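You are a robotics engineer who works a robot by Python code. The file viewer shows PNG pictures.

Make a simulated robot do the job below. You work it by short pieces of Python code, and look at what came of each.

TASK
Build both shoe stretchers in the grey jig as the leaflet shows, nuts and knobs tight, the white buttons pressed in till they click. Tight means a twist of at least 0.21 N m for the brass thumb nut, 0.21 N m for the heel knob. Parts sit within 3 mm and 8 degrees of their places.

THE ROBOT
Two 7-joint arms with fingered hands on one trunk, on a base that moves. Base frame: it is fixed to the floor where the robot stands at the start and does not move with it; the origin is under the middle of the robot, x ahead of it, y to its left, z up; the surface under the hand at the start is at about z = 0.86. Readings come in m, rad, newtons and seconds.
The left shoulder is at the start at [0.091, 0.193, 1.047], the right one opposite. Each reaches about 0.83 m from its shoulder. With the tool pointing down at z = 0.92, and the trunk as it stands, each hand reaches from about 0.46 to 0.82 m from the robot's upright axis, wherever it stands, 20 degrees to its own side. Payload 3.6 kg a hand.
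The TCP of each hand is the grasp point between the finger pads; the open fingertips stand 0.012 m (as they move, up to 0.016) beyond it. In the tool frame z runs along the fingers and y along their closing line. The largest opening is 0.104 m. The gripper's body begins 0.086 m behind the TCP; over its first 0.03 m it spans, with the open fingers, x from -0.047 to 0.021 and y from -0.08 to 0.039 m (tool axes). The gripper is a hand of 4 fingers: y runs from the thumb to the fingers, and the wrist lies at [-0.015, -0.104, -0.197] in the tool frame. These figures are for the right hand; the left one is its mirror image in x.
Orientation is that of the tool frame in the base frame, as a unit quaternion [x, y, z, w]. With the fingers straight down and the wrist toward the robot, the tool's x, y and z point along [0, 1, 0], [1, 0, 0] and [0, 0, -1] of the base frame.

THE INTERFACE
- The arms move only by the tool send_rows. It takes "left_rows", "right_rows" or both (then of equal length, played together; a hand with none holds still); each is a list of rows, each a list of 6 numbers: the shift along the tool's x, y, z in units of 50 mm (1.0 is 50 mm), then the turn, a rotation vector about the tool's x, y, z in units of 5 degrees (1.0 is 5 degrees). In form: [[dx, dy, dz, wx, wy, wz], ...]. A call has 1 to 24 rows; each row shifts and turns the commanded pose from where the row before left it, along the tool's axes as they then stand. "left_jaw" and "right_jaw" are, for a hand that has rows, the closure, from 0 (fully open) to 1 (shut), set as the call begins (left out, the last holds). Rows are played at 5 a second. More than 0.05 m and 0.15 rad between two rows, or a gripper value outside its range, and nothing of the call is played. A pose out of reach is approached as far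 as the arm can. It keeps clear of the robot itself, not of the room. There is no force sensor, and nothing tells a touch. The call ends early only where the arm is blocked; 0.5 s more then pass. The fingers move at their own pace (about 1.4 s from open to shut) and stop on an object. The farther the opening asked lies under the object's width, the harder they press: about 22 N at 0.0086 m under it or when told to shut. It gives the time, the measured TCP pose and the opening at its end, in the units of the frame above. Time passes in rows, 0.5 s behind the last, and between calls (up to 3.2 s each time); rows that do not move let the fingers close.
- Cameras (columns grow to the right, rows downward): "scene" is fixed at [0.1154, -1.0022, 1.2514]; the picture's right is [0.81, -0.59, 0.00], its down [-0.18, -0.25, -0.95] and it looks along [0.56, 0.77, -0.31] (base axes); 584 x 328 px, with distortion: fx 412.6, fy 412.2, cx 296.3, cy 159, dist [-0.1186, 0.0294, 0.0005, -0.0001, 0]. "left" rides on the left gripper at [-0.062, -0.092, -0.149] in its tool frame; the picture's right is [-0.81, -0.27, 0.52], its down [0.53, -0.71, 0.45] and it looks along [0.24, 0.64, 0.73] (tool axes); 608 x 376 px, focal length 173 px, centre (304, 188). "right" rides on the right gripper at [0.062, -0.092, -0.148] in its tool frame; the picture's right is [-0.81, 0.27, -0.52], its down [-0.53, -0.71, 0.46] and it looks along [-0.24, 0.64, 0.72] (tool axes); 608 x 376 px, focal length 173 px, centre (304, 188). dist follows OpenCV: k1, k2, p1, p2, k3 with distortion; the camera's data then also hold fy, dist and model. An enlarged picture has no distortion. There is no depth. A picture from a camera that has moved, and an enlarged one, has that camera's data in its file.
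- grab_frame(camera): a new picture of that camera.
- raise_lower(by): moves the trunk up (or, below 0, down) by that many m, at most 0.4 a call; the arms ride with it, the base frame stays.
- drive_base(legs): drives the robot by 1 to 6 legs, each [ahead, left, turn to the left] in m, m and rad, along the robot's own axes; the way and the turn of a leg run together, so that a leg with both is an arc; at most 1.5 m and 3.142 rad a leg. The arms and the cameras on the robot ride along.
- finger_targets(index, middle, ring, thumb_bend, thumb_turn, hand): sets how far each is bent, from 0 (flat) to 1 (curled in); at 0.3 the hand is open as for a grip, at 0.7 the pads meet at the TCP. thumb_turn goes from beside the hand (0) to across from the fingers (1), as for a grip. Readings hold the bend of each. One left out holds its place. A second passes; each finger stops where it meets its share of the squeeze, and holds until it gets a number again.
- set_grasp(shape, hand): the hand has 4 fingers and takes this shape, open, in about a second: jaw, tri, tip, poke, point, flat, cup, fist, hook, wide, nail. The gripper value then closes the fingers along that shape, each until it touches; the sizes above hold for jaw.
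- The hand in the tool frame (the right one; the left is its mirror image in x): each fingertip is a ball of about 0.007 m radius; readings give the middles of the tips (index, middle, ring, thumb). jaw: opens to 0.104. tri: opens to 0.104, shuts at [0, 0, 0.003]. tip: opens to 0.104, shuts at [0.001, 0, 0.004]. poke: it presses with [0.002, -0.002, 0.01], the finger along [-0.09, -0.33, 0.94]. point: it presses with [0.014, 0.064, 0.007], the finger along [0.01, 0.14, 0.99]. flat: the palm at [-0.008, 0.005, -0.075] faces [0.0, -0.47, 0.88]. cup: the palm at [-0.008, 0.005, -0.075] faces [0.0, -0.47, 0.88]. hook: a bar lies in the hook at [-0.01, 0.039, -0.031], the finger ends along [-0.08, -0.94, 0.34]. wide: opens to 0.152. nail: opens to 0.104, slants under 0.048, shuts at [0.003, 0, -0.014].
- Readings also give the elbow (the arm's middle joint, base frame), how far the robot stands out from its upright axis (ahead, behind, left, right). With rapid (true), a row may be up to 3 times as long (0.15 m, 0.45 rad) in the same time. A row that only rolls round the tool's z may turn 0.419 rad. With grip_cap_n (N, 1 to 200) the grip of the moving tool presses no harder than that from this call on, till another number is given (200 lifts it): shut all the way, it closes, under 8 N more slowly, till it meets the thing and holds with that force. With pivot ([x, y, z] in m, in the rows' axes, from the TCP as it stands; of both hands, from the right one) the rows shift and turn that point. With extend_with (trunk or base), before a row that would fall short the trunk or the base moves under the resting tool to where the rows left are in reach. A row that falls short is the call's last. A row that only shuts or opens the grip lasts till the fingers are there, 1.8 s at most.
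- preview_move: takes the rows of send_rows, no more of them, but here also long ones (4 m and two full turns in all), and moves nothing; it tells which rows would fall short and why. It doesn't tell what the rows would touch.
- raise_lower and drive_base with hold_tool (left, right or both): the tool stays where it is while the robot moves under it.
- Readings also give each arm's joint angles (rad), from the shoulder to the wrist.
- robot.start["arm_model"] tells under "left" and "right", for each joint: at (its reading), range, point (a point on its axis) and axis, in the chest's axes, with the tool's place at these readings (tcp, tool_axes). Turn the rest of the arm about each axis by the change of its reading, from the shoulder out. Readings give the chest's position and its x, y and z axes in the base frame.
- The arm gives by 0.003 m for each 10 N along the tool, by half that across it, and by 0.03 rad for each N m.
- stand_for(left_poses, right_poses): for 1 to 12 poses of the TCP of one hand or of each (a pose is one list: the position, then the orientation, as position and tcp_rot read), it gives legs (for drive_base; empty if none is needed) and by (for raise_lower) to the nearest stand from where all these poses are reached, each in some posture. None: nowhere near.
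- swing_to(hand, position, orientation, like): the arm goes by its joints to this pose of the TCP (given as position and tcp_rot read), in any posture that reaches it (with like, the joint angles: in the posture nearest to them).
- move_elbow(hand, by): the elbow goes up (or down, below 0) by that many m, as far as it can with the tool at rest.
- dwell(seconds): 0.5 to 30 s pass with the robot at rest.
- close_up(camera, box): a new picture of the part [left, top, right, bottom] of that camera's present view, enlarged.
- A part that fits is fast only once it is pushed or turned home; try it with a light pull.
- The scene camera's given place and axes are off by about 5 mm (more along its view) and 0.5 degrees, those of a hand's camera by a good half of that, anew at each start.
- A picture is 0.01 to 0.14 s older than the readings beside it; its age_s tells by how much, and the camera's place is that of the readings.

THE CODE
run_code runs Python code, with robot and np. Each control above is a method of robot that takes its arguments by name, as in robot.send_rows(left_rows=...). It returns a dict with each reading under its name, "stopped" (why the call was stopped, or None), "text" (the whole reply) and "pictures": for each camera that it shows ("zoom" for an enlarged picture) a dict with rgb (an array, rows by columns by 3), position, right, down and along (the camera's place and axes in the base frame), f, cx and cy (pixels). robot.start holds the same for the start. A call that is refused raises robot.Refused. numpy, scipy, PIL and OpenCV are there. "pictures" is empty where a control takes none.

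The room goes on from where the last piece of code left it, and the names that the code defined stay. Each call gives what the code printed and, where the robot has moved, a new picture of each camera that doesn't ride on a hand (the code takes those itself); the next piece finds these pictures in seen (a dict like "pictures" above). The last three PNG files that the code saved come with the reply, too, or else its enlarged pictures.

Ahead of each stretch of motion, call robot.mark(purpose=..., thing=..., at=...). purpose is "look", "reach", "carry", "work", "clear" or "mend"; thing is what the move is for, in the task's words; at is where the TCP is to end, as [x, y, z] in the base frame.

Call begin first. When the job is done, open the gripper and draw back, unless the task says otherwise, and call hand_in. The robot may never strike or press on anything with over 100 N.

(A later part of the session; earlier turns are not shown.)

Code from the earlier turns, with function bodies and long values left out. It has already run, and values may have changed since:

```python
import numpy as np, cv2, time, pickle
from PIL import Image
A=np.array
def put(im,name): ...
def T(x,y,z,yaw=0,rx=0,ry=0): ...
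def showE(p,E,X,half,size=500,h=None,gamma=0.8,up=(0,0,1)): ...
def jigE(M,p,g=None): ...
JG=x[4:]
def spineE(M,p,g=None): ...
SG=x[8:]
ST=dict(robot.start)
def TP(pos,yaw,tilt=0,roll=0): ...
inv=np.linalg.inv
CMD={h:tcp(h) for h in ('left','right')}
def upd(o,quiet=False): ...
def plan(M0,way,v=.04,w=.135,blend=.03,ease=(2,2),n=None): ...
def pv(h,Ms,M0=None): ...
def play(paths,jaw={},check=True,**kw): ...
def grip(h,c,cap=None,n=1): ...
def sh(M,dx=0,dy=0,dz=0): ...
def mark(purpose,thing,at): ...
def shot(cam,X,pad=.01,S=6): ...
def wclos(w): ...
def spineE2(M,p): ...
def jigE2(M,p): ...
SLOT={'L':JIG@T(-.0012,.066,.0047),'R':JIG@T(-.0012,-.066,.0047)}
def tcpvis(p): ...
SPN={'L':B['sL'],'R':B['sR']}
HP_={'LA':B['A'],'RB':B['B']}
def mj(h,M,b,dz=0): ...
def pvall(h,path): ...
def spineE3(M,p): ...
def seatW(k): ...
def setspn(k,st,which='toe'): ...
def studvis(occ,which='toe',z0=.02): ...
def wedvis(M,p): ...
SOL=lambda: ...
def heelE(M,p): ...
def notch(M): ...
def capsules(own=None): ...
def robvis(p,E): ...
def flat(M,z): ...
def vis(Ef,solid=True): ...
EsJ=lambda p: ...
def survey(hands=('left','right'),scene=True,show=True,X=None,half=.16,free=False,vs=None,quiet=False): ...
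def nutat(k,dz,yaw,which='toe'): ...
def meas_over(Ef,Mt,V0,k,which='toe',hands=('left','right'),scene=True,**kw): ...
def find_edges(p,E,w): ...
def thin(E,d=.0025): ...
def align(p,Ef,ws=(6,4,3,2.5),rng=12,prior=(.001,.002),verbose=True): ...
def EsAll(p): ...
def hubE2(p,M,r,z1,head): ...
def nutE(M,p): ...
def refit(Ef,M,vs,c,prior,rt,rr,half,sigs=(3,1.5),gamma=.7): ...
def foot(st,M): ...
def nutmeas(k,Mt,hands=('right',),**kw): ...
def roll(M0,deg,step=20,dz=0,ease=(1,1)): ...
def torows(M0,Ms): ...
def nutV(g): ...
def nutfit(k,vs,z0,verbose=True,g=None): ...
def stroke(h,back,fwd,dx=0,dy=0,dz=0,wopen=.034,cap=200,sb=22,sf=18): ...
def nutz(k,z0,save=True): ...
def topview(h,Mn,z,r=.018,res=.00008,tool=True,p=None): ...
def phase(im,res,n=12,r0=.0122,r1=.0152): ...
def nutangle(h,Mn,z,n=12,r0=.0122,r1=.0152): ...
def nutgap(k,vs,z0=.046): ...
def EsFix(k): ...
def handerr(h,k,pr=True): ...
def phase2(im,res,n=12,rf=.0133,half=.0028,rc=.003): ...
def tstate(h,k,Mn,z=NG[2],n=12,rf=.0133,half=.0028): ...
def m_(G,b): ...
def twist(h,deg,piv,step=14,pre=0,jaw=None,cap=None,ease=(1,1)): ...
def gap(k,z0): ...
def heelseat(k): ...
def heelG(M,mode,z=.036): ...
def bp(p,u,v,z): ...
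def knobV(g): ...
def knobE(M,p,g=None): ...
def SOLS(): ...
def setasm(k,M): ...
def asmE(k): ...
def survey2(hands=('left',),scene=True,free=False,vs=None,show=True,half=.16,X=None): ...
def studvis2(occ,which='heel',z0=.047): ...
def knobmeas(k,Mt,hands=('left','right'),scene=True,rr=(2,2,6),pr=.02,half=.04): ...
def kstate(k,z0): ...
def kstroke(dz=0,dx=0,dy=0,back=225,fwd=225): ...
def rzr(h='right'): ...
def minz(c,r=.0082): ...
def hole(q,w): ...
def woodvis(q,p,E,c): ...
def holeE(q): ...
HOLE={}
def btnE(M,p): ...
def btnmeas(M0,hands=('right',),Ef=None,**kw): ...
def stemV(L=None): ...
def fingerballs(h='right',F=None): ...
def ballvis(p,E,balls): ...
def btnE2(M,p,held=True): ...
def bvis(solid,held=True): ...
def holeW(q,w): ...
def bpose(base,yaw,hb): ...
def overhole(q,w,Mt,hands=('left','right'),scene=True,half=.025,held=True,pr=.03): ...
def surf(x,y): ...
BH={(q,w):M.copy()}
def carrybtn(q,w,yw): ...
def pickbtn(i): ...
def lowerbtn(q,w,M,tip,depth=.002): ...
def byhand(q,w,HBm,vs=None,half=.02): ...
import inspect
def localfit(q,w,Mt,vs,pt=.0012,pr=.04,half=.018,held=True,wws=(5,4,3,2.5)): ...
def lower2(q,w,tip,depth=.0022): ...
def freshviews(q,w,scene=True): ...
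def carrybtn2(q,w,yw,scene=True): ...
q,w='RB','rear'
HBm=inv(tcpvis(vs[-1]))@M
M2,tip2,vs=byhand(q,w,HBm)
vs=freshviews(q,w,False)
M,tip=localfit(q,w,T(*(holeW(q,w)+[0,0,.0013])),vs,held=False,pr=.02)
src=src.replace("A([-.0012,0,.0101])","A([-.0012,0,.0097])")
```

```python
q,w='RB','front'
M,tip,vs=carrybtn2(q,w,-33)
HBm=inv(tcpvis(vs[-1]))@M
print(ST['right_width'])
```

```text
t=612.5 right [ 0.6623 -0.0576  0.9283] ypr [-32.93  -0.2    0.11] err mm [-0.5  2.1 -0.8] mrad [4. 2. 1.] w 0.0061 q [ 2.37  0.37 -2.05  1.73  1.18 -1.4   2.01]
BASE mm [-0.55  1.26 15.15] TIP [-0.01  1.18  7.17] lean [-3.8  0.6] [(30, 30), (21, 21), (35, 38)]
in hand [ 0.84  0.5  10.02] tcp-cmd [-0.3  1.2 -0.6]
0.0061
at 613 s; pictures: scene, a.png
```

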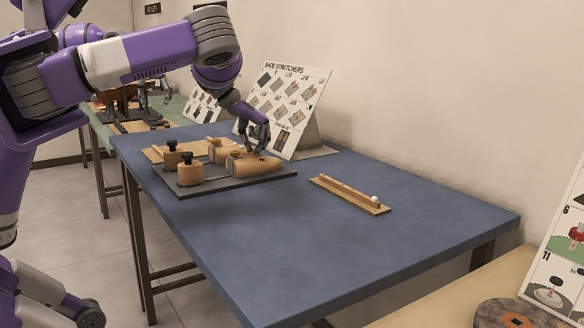

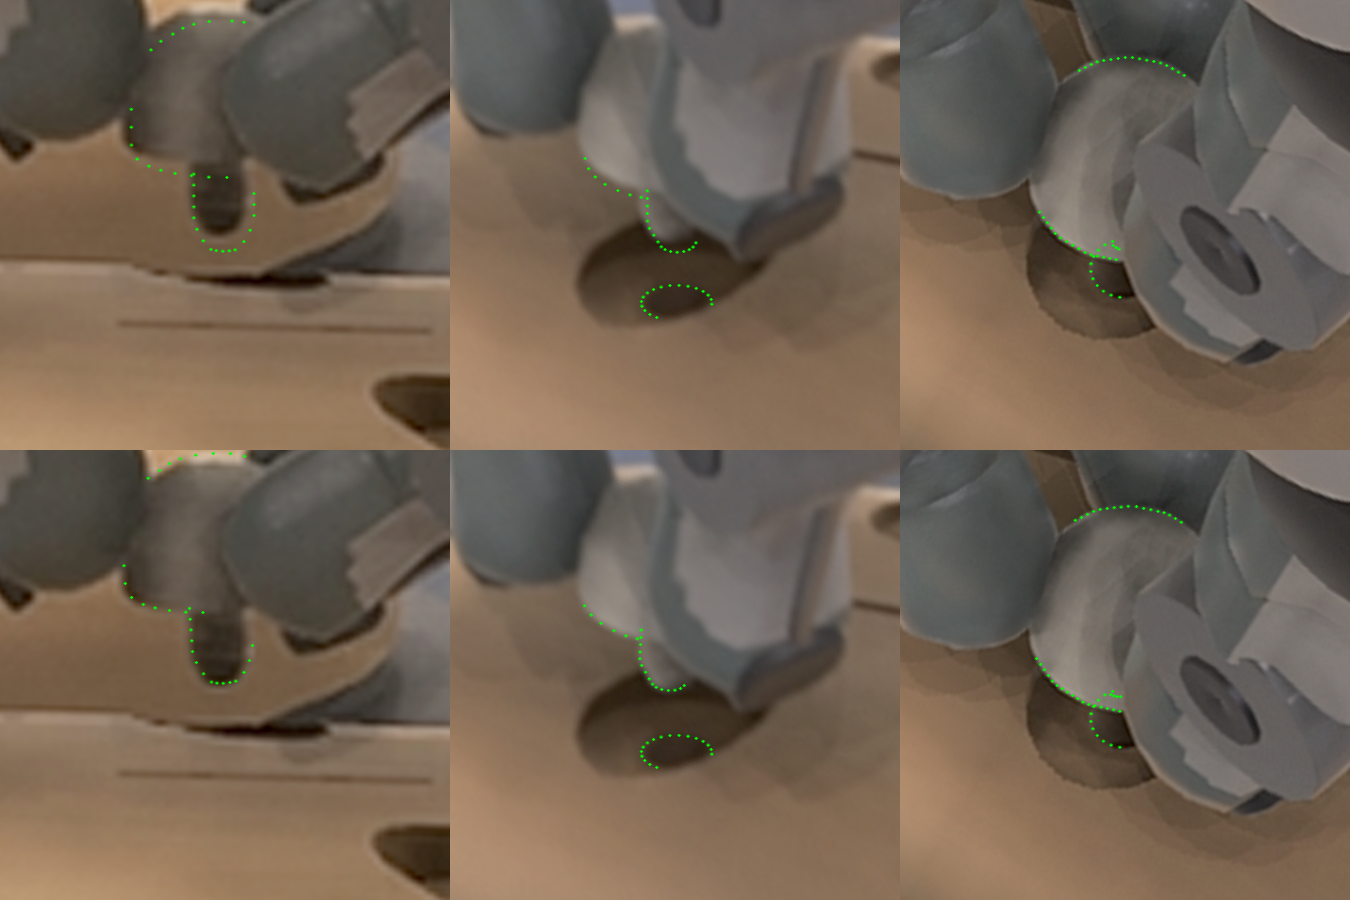

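```python
lower2(q,w,tip*A([.6,.6,1]),depth=.0018)
M2,tip2,vs=byhand(q,w,HBm)
M3,tip3=localfit(q,w,M2,vs[1:])
```

```text
t=614.1 right [ 0.662  -0.0602  0.9208] ypr [-32.93  -0.2    0.11] err mm [-0.8  0.2  0.6] mrad [4. 2. 1.] w 0.006 q [ 2.36  0.37 -2.05  1.73  1.16 -1.4   2.02]
BASE mm [-1.    0.13  7.1 ] TIP [-0.46  0.04 -0.88] tcp-cmd [-0.7  0.7  0.3]
BASE mm [-0.84  0.19  6.3 ] TIP [-0.23  1.07 -1.63] lean [-4.3 -6.3] [(26, 27), (40, 42)]
in hand [ 0.98  0.6  10.82] tcp-cmd [-0.7  0.7  0.3]
at 614 s; pictures: scene, a.png
```

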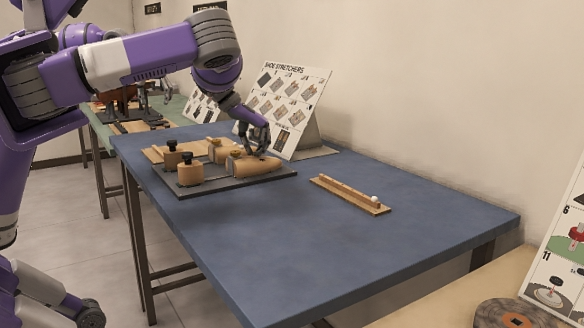

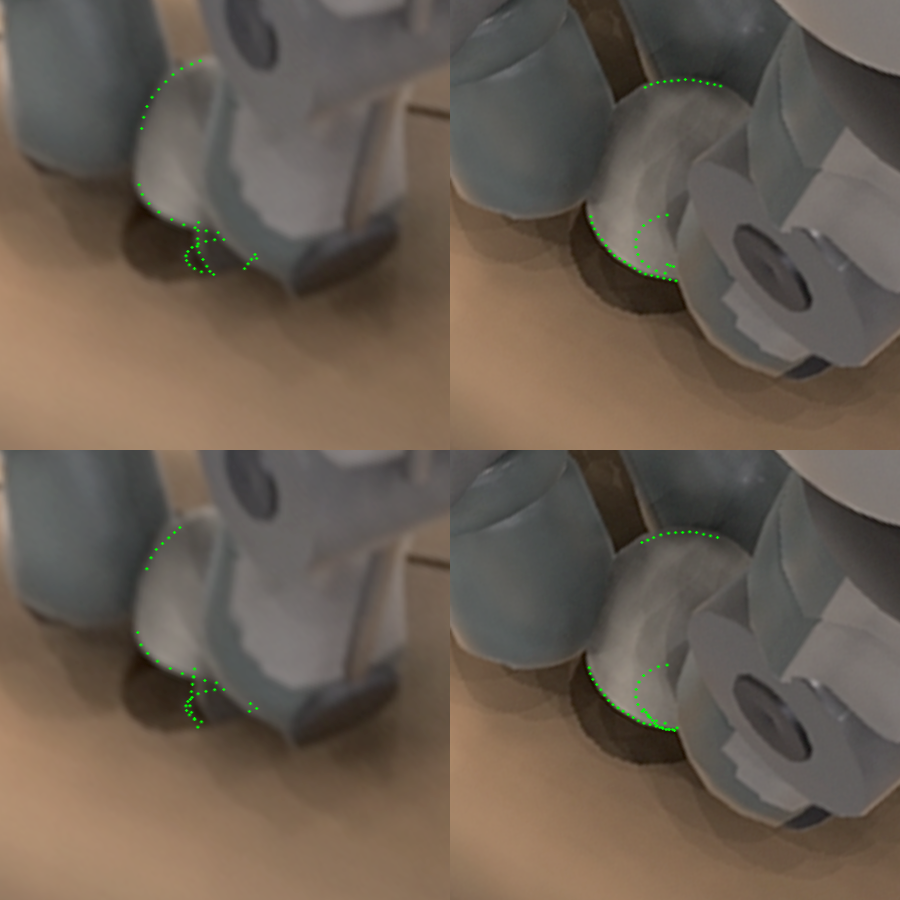

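```python
G=sh(CMD['right'],.0006,-.0002,-.0008)
mark('carry','white button',G)
play({'right':[G]})
M2,tip2,vs=byhand(q,w,HBm)
assert np.hypot(*tip2[:2])<.0012
mark('clear','white button',CMD['right'])
grip('right',wclos(.016))
vs=freshviews(q,w,True)
M,tip=localfit(q,w,T(*(holeW(q,w)+[0,0,.0013])),vs,held=False,pr=.02)
```

```text
t=614.6 right [ 0.6623 -0.0601  0.9207] ypr [-32.87  -0.15   0.21] err mm [-1.1  0.5  1.3] mrad [4. 0. 2.] w 0.0059 q [ 2.36  0.37 -2.05  1.73  1.16 -1.39  2.02]
BASE mm [-0.56  0.19  6.92] TIP [-0.02  0.11 -1.06] tcp-cmd [-0.9  1.   0.9]
t=616.0 right [ 0.6637 -0.0607  0.9198] ypr [-33.03  -0.15   0.21] err mm [ 0.3 -0.1  0.4] mrad [ 4.  0. -0.] w 0.0171 q [ 2.36  0.37 -2.05  1.72  1.16 -1.39  2.02]
BASE mm [-0.14  0.34  1.09] TIP [ 0.22  0.64 -6.9 ] lean [-2.6 -2.1] [(21, 21), (32, 35), (77, 81)]
in hand [ 1.19 -0.35 15.43] tcp-cmd [0.1 0.4 0.5]
at 616 s; pictures: scene, a.png
```

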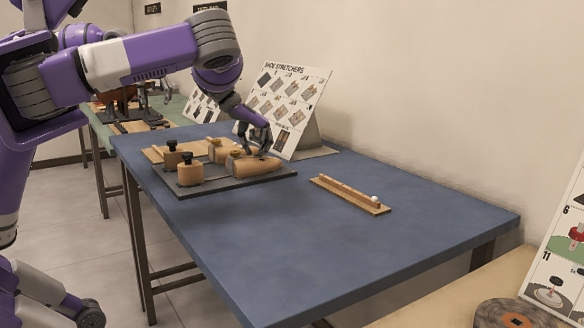

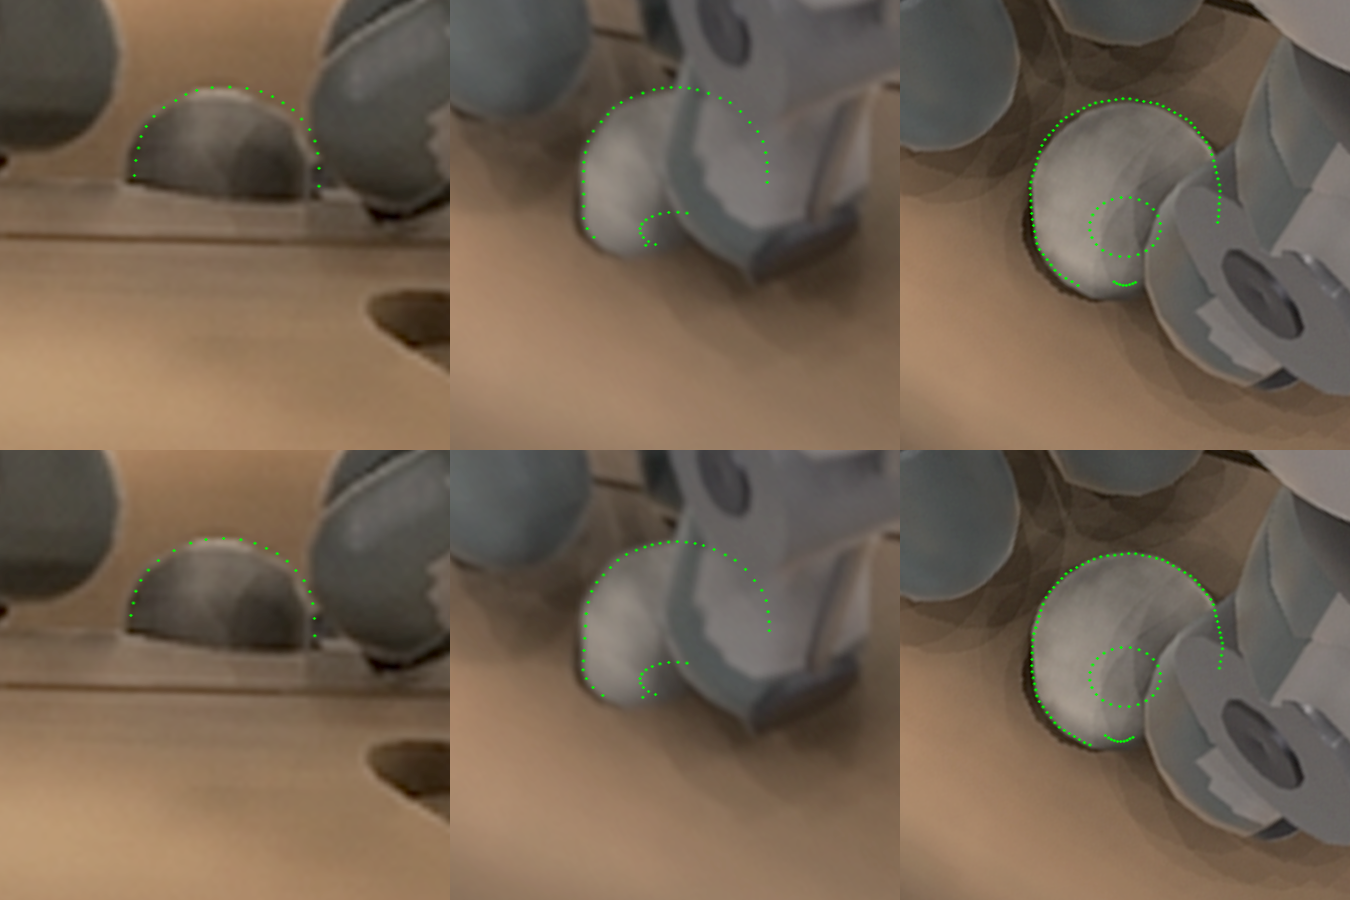

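```python
BH[(q,w)]=T(*(holeW(q,w)+[0,0,.0013]))
src=src.replace("A([-.0012,0,.0097])","A([-.0012,0,.0100])"); exec(src)
pickbtn(5)
```

```text
t=619.1 right [ 0.7521 -0.4224  0.9058] ypr [-3.24  0.08 -0.08] err mm [-0.6  1.6  0.5] mrad [-1. -1. -4.] w 0.0217 q [ 2.2   0.96 -2.02  1.04  1.72 -0.67  0.15]
jfit sd [0.3  0.28 0.17 1.   1.   1.  ] ['scene 30/32 0.15', 'right 50/52 0.25'] [[0.1, -0.2, -0.0, -0.1, -0.1, -0.0]]
button [ 0.5  0.4 -0.1] tcp [-0.8 -0.2 23. ] tips [[17.8, 8.8, 19.3], [17.2, -9.5, 19.5], [-20.0, 0.1, 20.3]]
t=620.1 right [ 0.7515 -0.4244  0.8935] ypr [-2.84  0.17 -0.16] err mm [-0.8 -0.6  1.2] mrad [-3. -3.  3.] w 0.0217 q [ 2.16  0.96 -2.    1.03  1.73 -0.65  0.13]
t=621.2 right [ 0.7515 -0.4243  0.8937] ypr [-2.84  0.   -0.16] err mm [-0.8 -0.5  1.4] mrad [-3.  0.  3.] w 0.0078 q [ 2.16  0.96 -2.    1.03  1.73 -0.65  0.13]
[[9.2, 9.1, 3.8], [-8.4, 11.5, 3.8], [0.5, -12.7, 2.9]]
width 0.0078
at 621 s; pictures: scene, b.png
```

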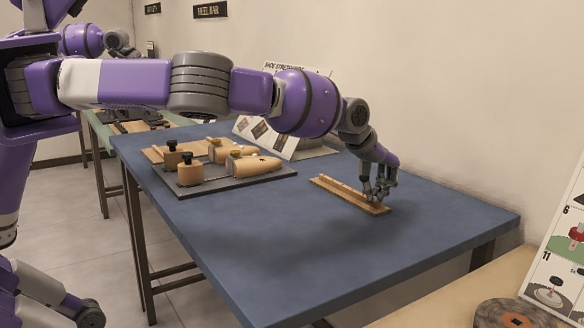

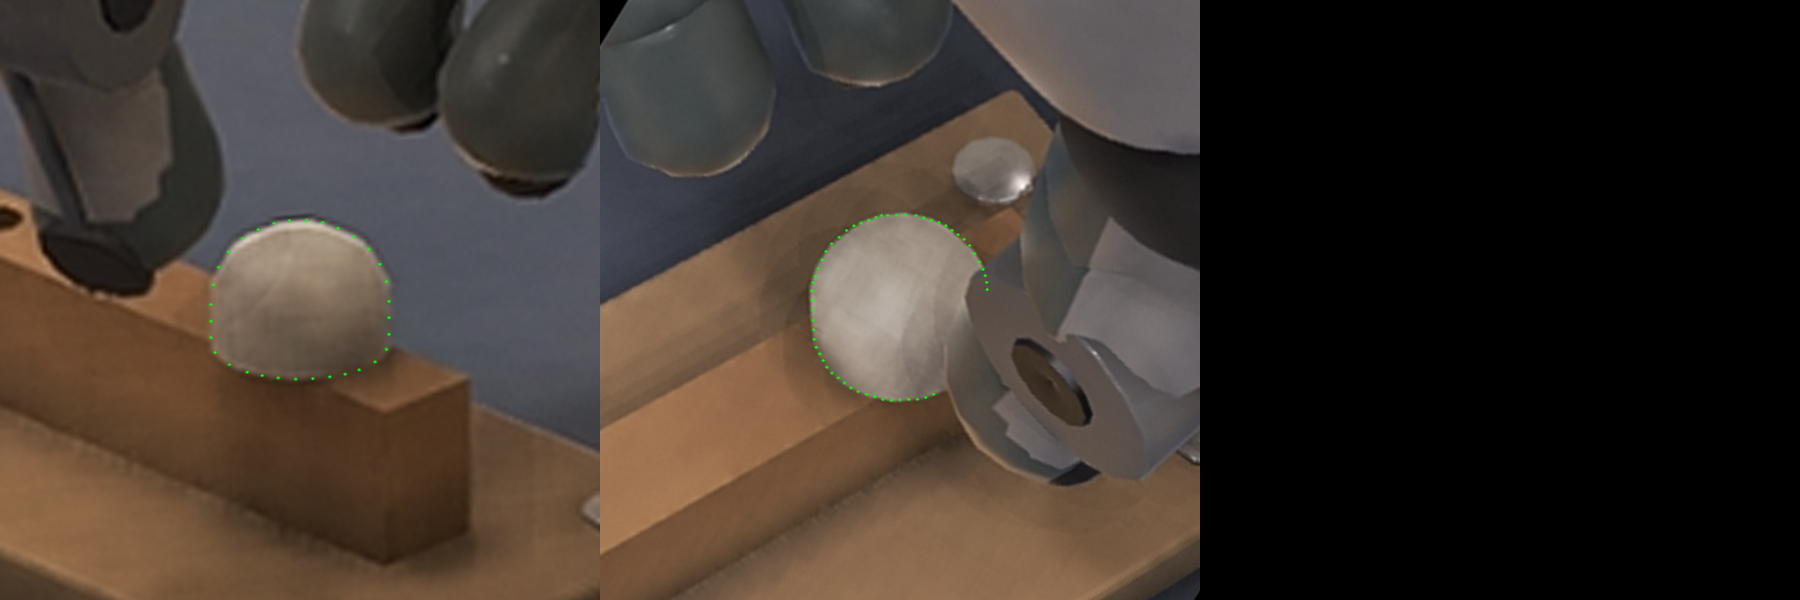

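```python
q,w='RC','front'
M,tip,vs=carrybtn2(q,w,30)
HBm=inv(tcpvis(vs[-1]))@M
print(ST['right_width'])
```

```text
t=624.5 right [ 0.6613 -0.1018  0.9275] ypr [30.1  -0.1  -0.06] err mm [-0.5  0.2 -1.7] mrad [-2.  1.  2.] w 0.0043 q [ 2.34  0.79 -2.04  1.82  1.29 -0.7   0.68]
BASE mm [-0.38 -2.04 12.56] TIP [-0.95 -2.1   4.58] lean [4.1 0.4] [(36, 36), (48, 49), (30, 30)]
in hand [-0.63  1.02 11.68] tcp-cmd [-0.9 -0.5 -1.6]
0.0043
at 625 s; pictures: scene, a.png
```

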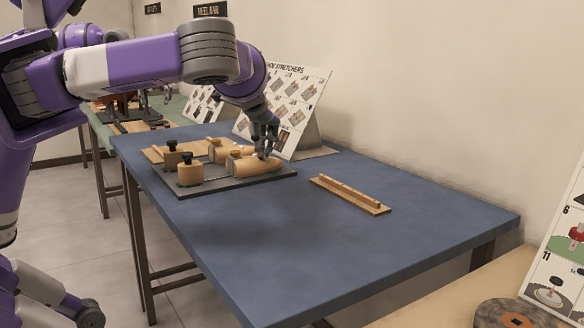

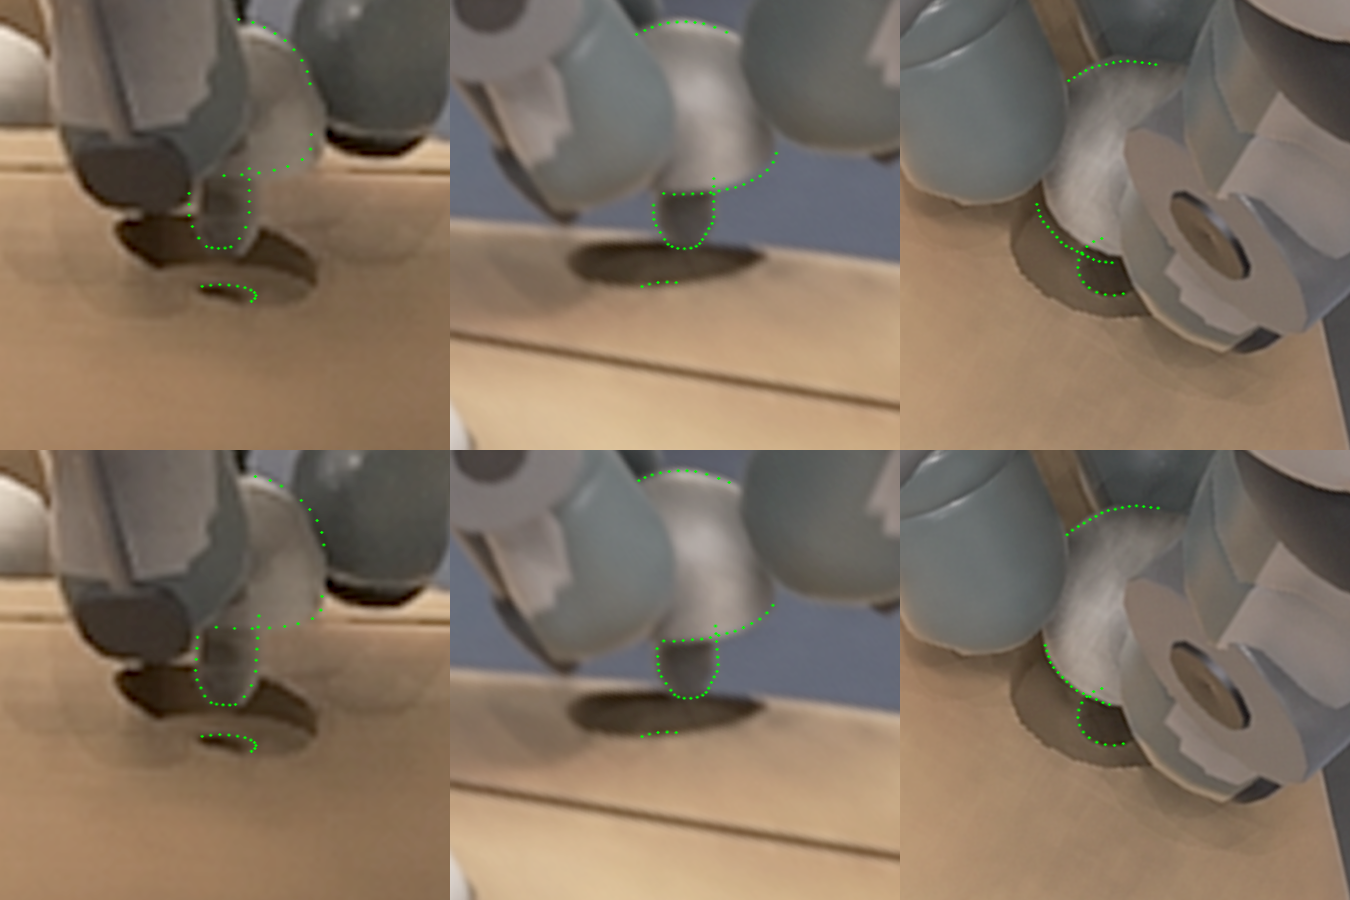

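```python
lower2(q,w,tip*A([.6,.8,1]),depth=.003)
M2,tip2,vs=byhand(q,w,HBm)
M3,tip3=localfit(q,w,M2,vs)
```

```text
t=625.7 right [ 0.6628 -0.0999  0.9211] ypr [30.1  -0.06  0.1 ] err mm [ 0.4  0.4 -0.5] mrad [1. 2. 2.] w 0.0042 q [ 2.33  0.78 -2.04  1.81  1.27 -0.69  0.69]
BASE mm [0.95 0.27 5.65] TIP [ 0.38  0.22 -2.33] tcp-cmd [-0.2  0.1 -0.9]
BASE mm [0.62 0.03 5.82] TIP [-0.13  0.22 -2.14] lean [ 5.4 -1.3] [(25, 25), (33, 34), (43, 47)]
in hand [-0.67  0.61 11.51] tcp-cmd [-0.2  0.1 -0.9]
at 626 s; pictures: scene, a.png
```

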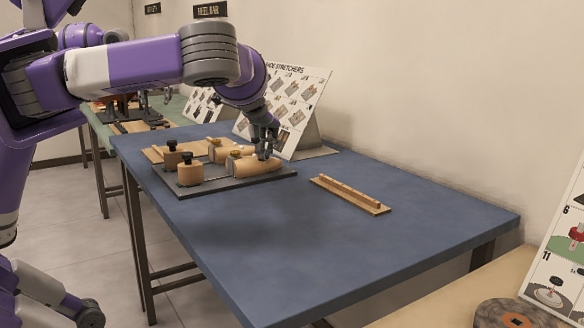

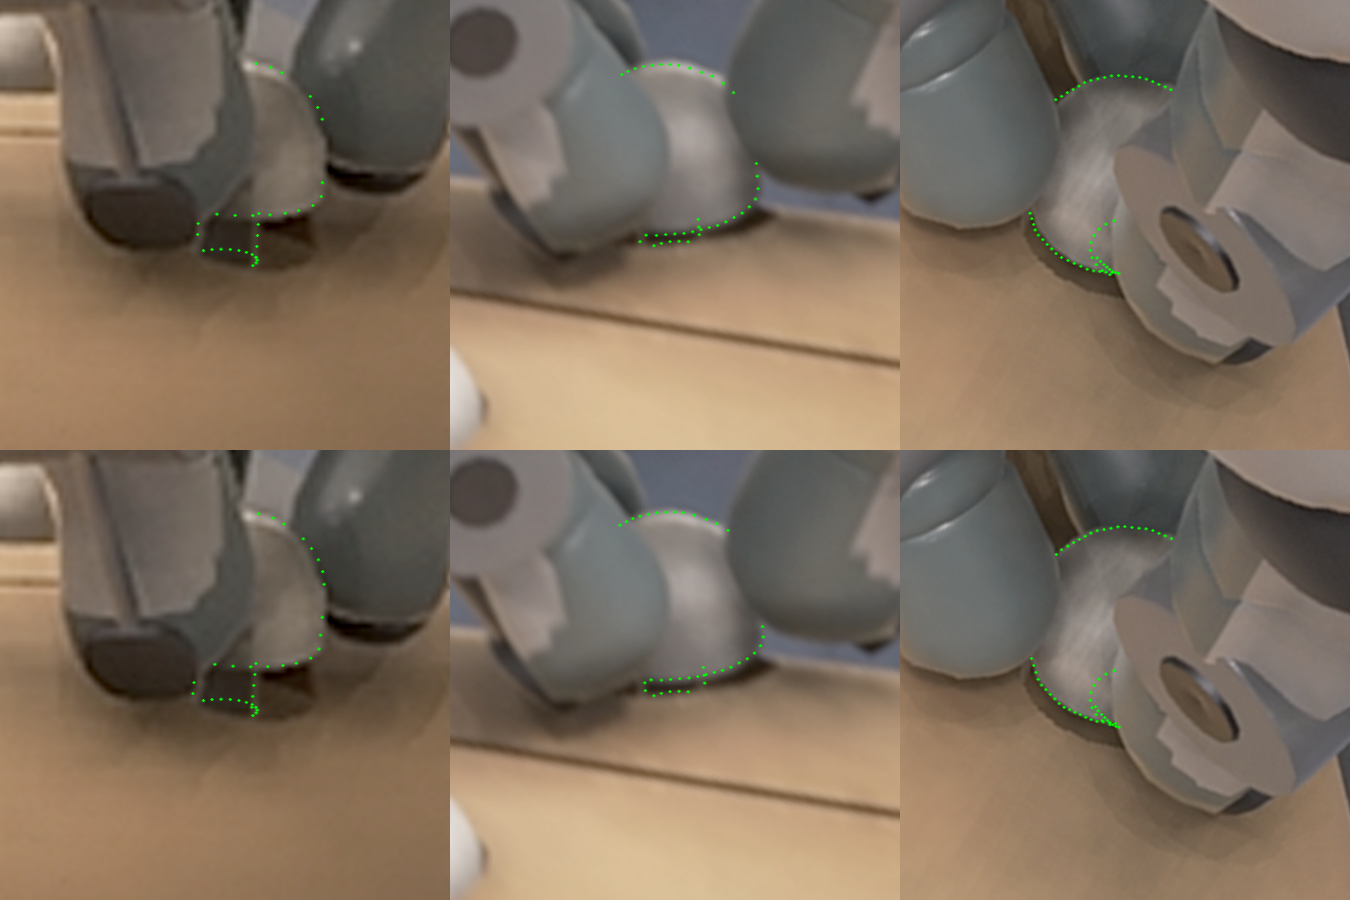

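```python
mark('clear','white button',CMD['right'])
grip('right',wclos(.016))
vs=freshviews(q,w,True)
M,tip=localfit(q,w,T(*(holeW(q,w)+[0,0,.0013])),vs,held=False,pr=.02)
BH[(q,w)]=T(*(holeW(q,w)+[0,0,.0013]))
print(HOLE.keys())
for k in HOLE: print(k,holeW(*k).round(4))
```

```text
t=627.2 right [ 0.6629 -0.1     0.9212] ypr [30.1  -0.06  0.1 ] err mm [ 0.5  0.3 -0.4] mrad [1. 2. 2.] w 0.0141 q [ 2.33  0.78 -2.04  1.81  1.27 -0.69  0.69]
BASE mm [-0.17 -0.27  1.22] TIP [ 0.01 -1.18 -6.72] lean [-1.3  6.5] [(29, 30), (30, 32), (58, 62)]
in hand [-0.4  -0.27 15.94] tcp-cmd [-0.1  0.  -1.1]
dict_keys([('LA', 'rear'), ('LA', 'front'), ('LD', 'front'), ('RB', 'rear'), ('RB', 'front'), ('RC', 'front')])
('LA', 'rear') [0.6254 0.0814 0.9094]
('LA', 'front') [0.6721 0.0733 0.9033]
('LD', 'front') [0.6706 0.0316 0.9034]
('RB', 'rear') [ 0.6172 -0.0514  0.9094]
('RB', 'front') [ 0.6639 -0.0593  0.9033]
('RC', 'front') [ 0.6624 -0.1006  0.9034]
at 627 s; pictures: scene, a.png
```

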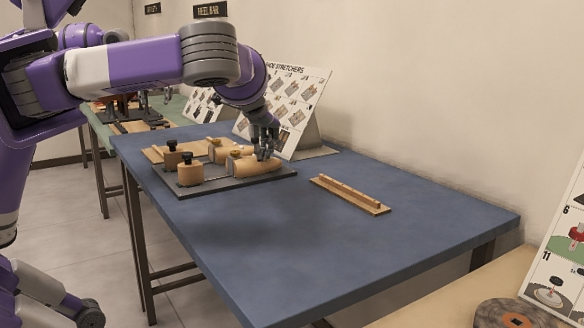

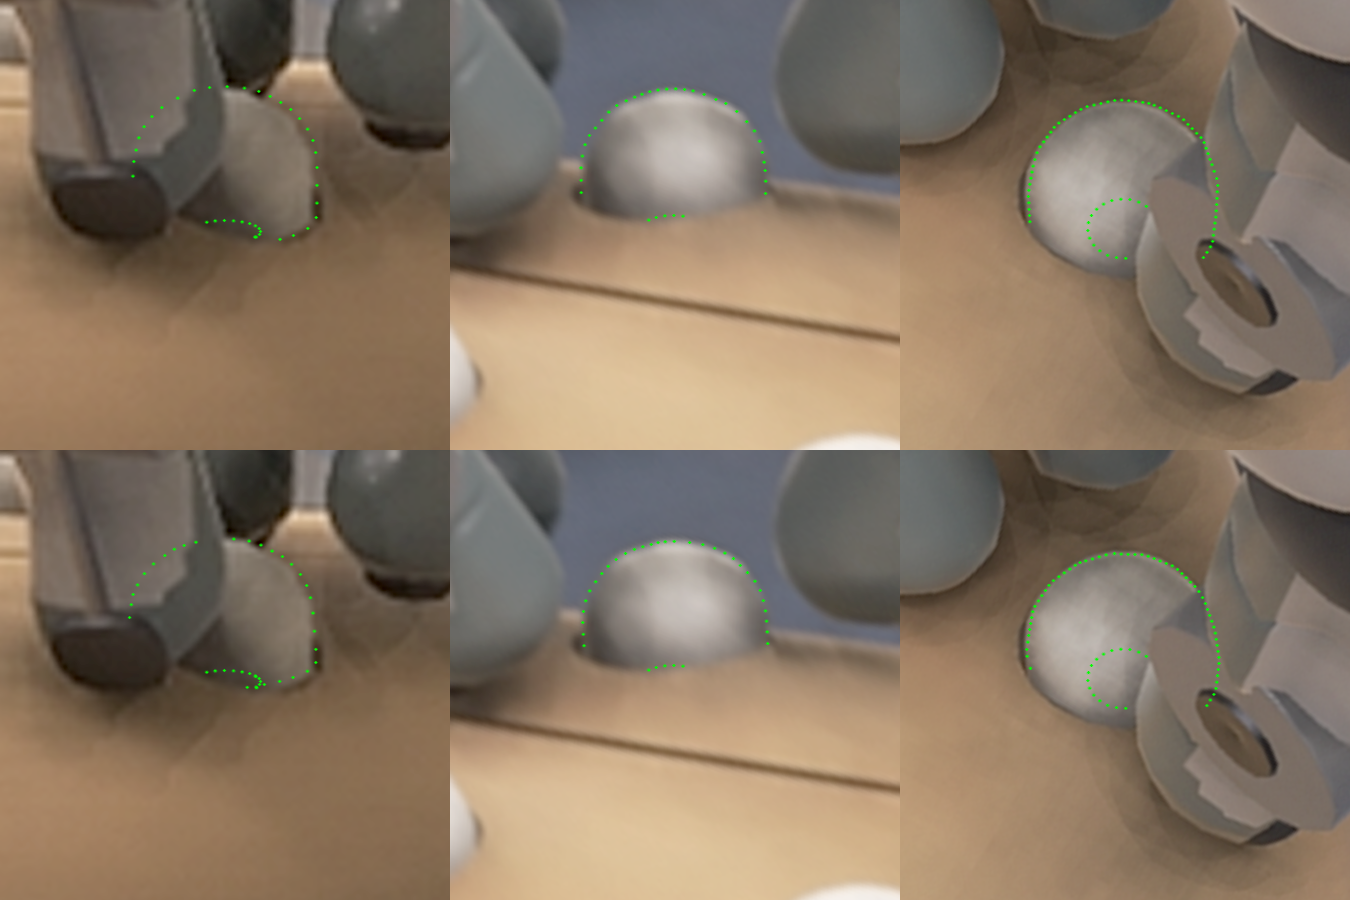

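```python
for k in 'LR': print(k, SPN[k].round(4).tolist())
print({k:(v*1000).round(1).tolist() for k,v in HOLE.items()})
try:
    print({k:(inv(SPN[k[0]])@v)[:3,3].round(4).tolist() for k,v in HP_.items()})
except Exception as e: print(e, type(HP_))
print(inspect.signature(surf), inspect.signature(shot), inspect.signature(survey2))
r=robot.close_up(camera='scene',box=[150,120,310,210]); z=r['pictures']['zoom']['rgb']
r2=robot.grab_frame(camera='left'); 
im1=Image.fromarray(z).resize((1400,788),Image.BICUBIC); im1.save('a.png')
r2=robot.close_up(camera='left',box=[200,100,440,248]); Image.fromarray(r2['pictures']['zoom']['rgb']).resize((1216,752),Image.BICUBIC).save('b.png')
```

```text
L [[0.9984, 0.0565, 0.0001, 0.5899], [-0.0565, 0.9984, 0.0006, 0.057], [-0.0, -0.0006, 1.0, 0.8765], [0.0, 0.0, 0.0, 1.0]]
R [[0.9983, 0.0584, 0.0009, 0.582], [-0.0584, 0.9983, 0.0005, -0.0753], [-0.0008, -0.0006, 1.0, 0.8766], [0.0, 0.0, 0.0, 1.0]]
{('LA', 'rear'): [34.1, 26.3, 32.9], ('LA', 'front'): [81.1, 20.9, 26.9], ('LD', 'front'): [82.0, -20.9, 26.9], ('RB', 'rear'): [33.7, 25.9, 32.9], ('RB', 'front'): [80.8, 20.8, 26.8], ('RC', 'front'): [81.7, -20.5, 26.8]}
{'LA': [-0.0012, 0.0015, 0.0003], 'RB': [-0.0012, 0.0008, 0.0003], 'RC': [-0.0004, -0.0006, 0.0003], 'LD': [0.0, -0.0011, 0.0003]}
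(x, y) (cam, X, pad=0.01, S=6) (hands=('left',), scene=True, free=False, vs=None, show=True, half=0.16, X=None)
at 627 s; pictures: a.png, b.png
```

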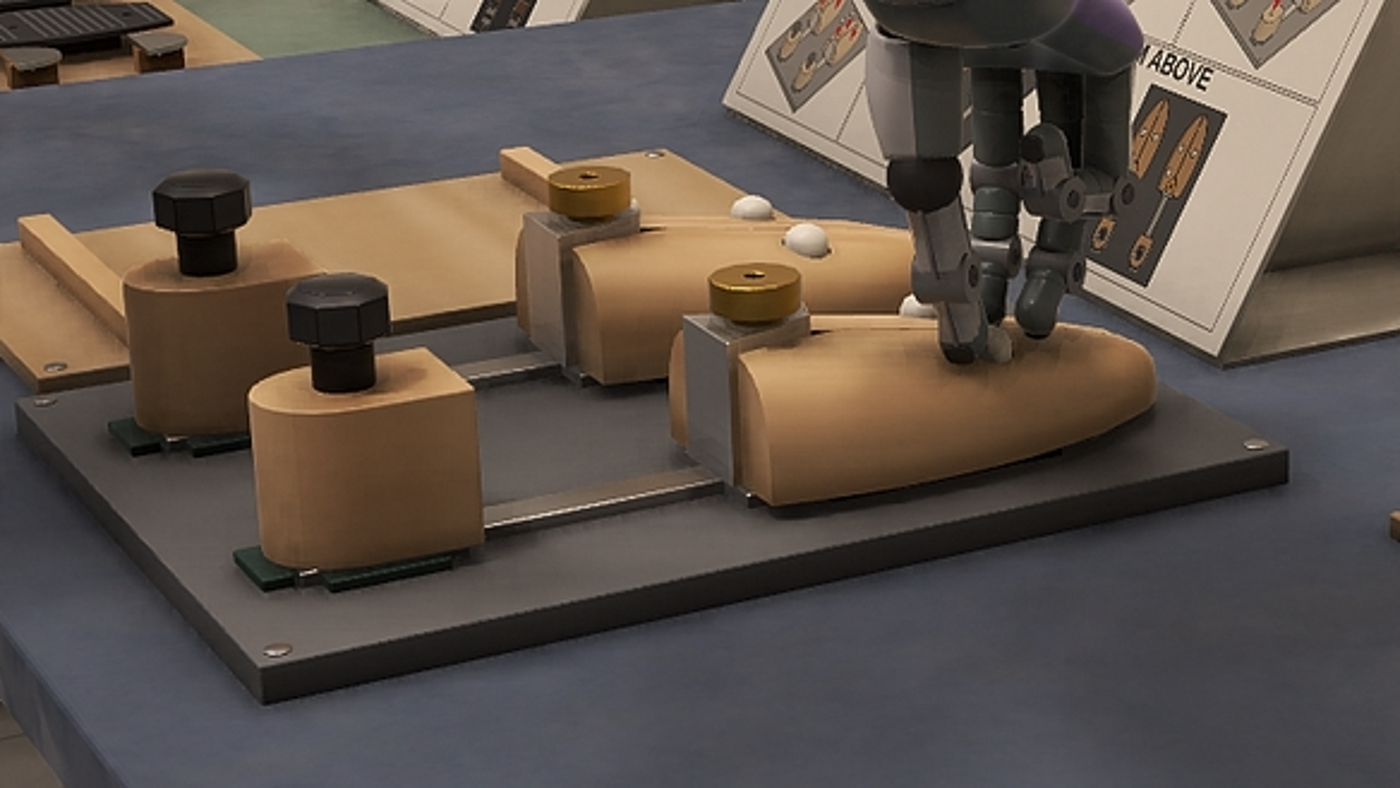

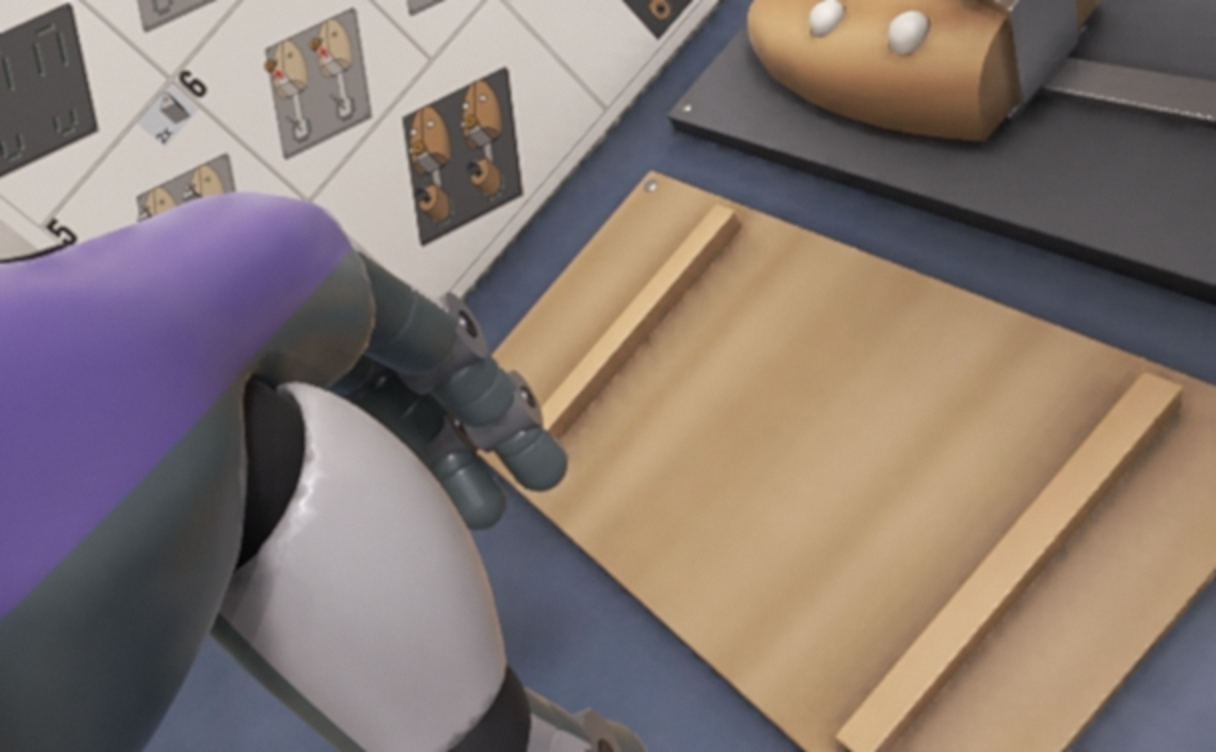

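```python
names=[k for k,v in globals().items() if not k.startswith('_') and (('sp' in k.lower()) or ('rail' in k.lower()) or ('jig' in k.lower()) or ('slot' in k.lower()))]
print([(k,type(globals()[k]).__name__,getattr(globals()[k],'shape',None)) for k in names])
print(type(EsAll), getattr(EsAll,'shape',None))
```

```text
[('JIG', 'ndarray', (4, 4)), ('jigE', 'function', None), ('spineE', 'function', None), ('SP', 'list', None), ('SLOT', 'dict', None), ('spineE2', 'function', None), ('meas_spine', 'function', None), ('jigE2', 'function', None), ('seat_spine', 'function', None), ('SPN', 'dict', None), ('Sp0', 'ndarray', (4, 4)), ('Sp', 'ndarray', (4, 4)), ('spineE3', 'function', None), ('setspn', 'function', None), ('inspect', 'module', None), ('sp', 'ndarray', (3,))]
<class 'function'> None
at 627 s; pictures: none, as the robot has not moved
```

```python
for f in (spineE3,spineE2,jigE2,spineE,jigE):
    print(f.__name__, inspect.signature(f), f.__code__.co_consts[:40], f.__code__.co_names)
print(SLOT)
```

```text
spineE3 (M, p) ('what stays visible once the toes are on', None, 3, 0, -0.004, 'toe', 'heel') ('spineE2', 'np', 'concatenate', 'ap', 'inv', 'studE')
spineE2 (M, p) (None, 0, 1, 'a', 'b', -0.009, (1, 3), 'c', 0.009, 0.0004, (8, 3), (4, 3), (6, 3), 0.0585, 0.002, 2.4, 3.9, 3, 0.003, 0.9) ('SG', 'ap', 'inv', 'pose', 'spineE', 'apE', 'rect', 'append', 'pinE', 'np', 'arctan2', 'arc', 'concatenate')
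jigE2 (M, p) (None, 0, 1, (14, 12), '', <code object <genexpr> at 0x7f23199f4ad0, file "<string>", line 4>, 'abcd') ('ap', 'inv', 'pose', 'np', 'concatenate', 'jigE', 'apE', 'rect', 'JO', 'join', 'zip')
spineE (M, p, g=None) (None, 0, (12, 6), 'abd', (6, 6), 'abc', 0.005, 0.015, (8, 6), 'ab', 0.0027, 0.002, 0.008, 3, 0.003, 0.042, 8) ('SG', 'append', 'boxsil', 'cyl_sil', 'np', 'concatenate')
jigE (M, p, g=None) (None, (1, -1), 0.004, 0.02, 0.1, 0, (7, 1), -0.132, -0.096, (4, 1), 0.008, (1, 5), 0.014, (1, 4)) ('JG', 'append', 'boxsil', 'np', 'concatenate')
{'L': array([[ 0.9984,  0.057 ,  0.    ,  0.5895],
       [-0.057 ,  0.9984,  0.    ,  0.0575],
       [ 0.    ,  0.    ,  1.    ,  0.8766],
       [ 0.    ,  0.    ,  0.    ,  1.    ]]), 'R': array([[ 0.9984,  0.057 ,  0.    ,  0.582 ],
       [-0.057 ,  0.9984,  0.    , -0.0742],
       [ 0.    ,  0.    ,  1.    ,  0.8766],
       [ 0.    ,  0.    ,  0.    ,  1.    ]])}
at 627 s; pictures: none, as the robot has not moved
```

```python
print(SG); print(JG)
```

```text
[ 0.1055  0.0129  0.0564  0.0165  0.0133 -0.1148 -0.095   0.119  -0.003  -0.088  -0.1363  0.0235  0.0155  0.0048  0.0074  0.    ]
[ 0.0036  0.0249  0.0169  0.12   -0.1396  0.066 ]
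at 627 s; pictures: none, as the robot has not moved
```

```python
print(TP([0,0,0],0,10,0)[:3,:3].round(3)); print(TP([0,0,0],0,0,5)[:3,:3].round(3))
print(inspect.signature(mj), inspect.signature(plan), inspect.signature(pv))
for yw in (0,-8):
  for tl in (0,10,18):
    for k in [('RC','front'),('RB','rear'),('LA','front'),('LA','rear')]:
        G=TP(holeW(*k)+[0,0,.02],yw,tl)
        print(yw,tl,k,mj('right',G,(.09,.017,0)))
```

```text
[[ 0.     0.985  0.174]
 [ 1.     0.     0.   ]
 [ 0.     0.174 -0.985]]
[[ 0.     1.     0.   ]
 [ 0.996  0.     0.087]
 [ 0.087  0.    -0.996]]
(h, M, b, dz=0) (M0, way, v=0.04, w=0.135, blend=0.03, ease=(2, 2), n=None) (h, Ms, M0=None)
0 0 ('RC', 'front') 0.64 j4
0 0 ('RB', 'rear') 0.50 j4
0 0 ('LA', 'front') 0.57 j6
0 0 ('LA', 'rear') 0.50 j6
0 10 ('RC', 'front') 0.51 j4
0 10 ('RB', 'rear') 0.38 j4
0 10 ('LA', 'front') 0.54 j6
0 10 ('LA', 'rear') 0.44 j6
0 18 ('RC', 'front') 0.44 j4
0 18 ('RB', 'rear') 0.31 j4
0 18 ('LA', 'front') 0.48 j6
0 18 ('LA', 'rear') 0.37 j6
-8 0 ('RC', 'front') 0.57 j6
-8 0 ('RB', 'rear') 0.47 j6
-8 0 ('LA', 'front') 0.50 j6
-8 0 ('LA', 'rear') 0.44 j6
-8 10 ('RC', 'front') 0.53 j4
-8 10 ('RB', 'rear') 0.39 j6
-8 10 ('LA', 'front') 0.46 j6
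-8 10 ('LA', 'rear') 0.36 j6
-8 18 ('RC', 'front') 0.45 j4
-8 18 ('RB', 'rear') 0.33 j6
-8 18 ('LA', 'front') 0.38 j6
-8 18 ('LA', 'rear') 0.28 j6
at 627 s; pictures: none, as the robot has not moved
```

```python
C=CMD['right']; G=TP(holeW('RC','front')+[0,0,.066],-3,8)
mark('reach','white button',G)
play({'right':plan(C,[sh(C,dz=.018),G],blend=[.008],ease=(1,2),v=.03)})
upd(robot.set_grasp(shape='poke',hand='right'))
print((A(ST['right_fingertips'])*1000).round(1).tolist())
print({k:v for k,v in ST.items() if 'bend' in k or 'finger' in k})
r=robot.close_up(camera='scene',box=[190,70,350,190]); z=r['pictures']['zoom']['rgb']
im=Image.fromarray(z); im.resize((1200,int(1200*im.size[1]/im.size[0])),Image.BICUBIC).save('a.png')
pl=shot('left',[CMD['right'][:3,3],holeW('RC','front')],.08)
put(showE(pl,np.zeros((0,6)),CMD['right'][:3,3],.08,800),'b.png')
```

```text
t=629.1 right [ 0.6619 -0.1006  0.9683] ypr [-3.16  8.28 -0.1 ] err mm [-0.5 -0.  -1.1] mrad [-2. -5. -3.] w 0.0154 q [ 2.42  0.72 -2.01  2.02  0.89 -1.16  1.58]
[[2.1, 7.0, 5.1], [-8.7, -3.5, -41.1], [-24.7, -6.9, -49.4], [11.2, 0.4, -38.0]]
{'left_bend': [0.48, 0.49, 0.95, 0.48, 1.0], 'left_fingertips': [[-0.0091, 0.0351, 0.0051], [0.01, 0.0346, 0.004], [0.0249, -0.0064, -0.0553], [-0.0005, -0.0361, 0.0028]], 'right_bend': [0.65, 0.9, 0.92, 1.0, 0.93], 'right_fingertips': [[0.0021, 0.007, 0.0051], [-0.0087, -0.0035, -0.0411], [-0.0247, -0.0069, -0.0494], [0.0112, 0.0004, -0.038]]}
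at 631 s; pictures: scene, a.png, b.png
```

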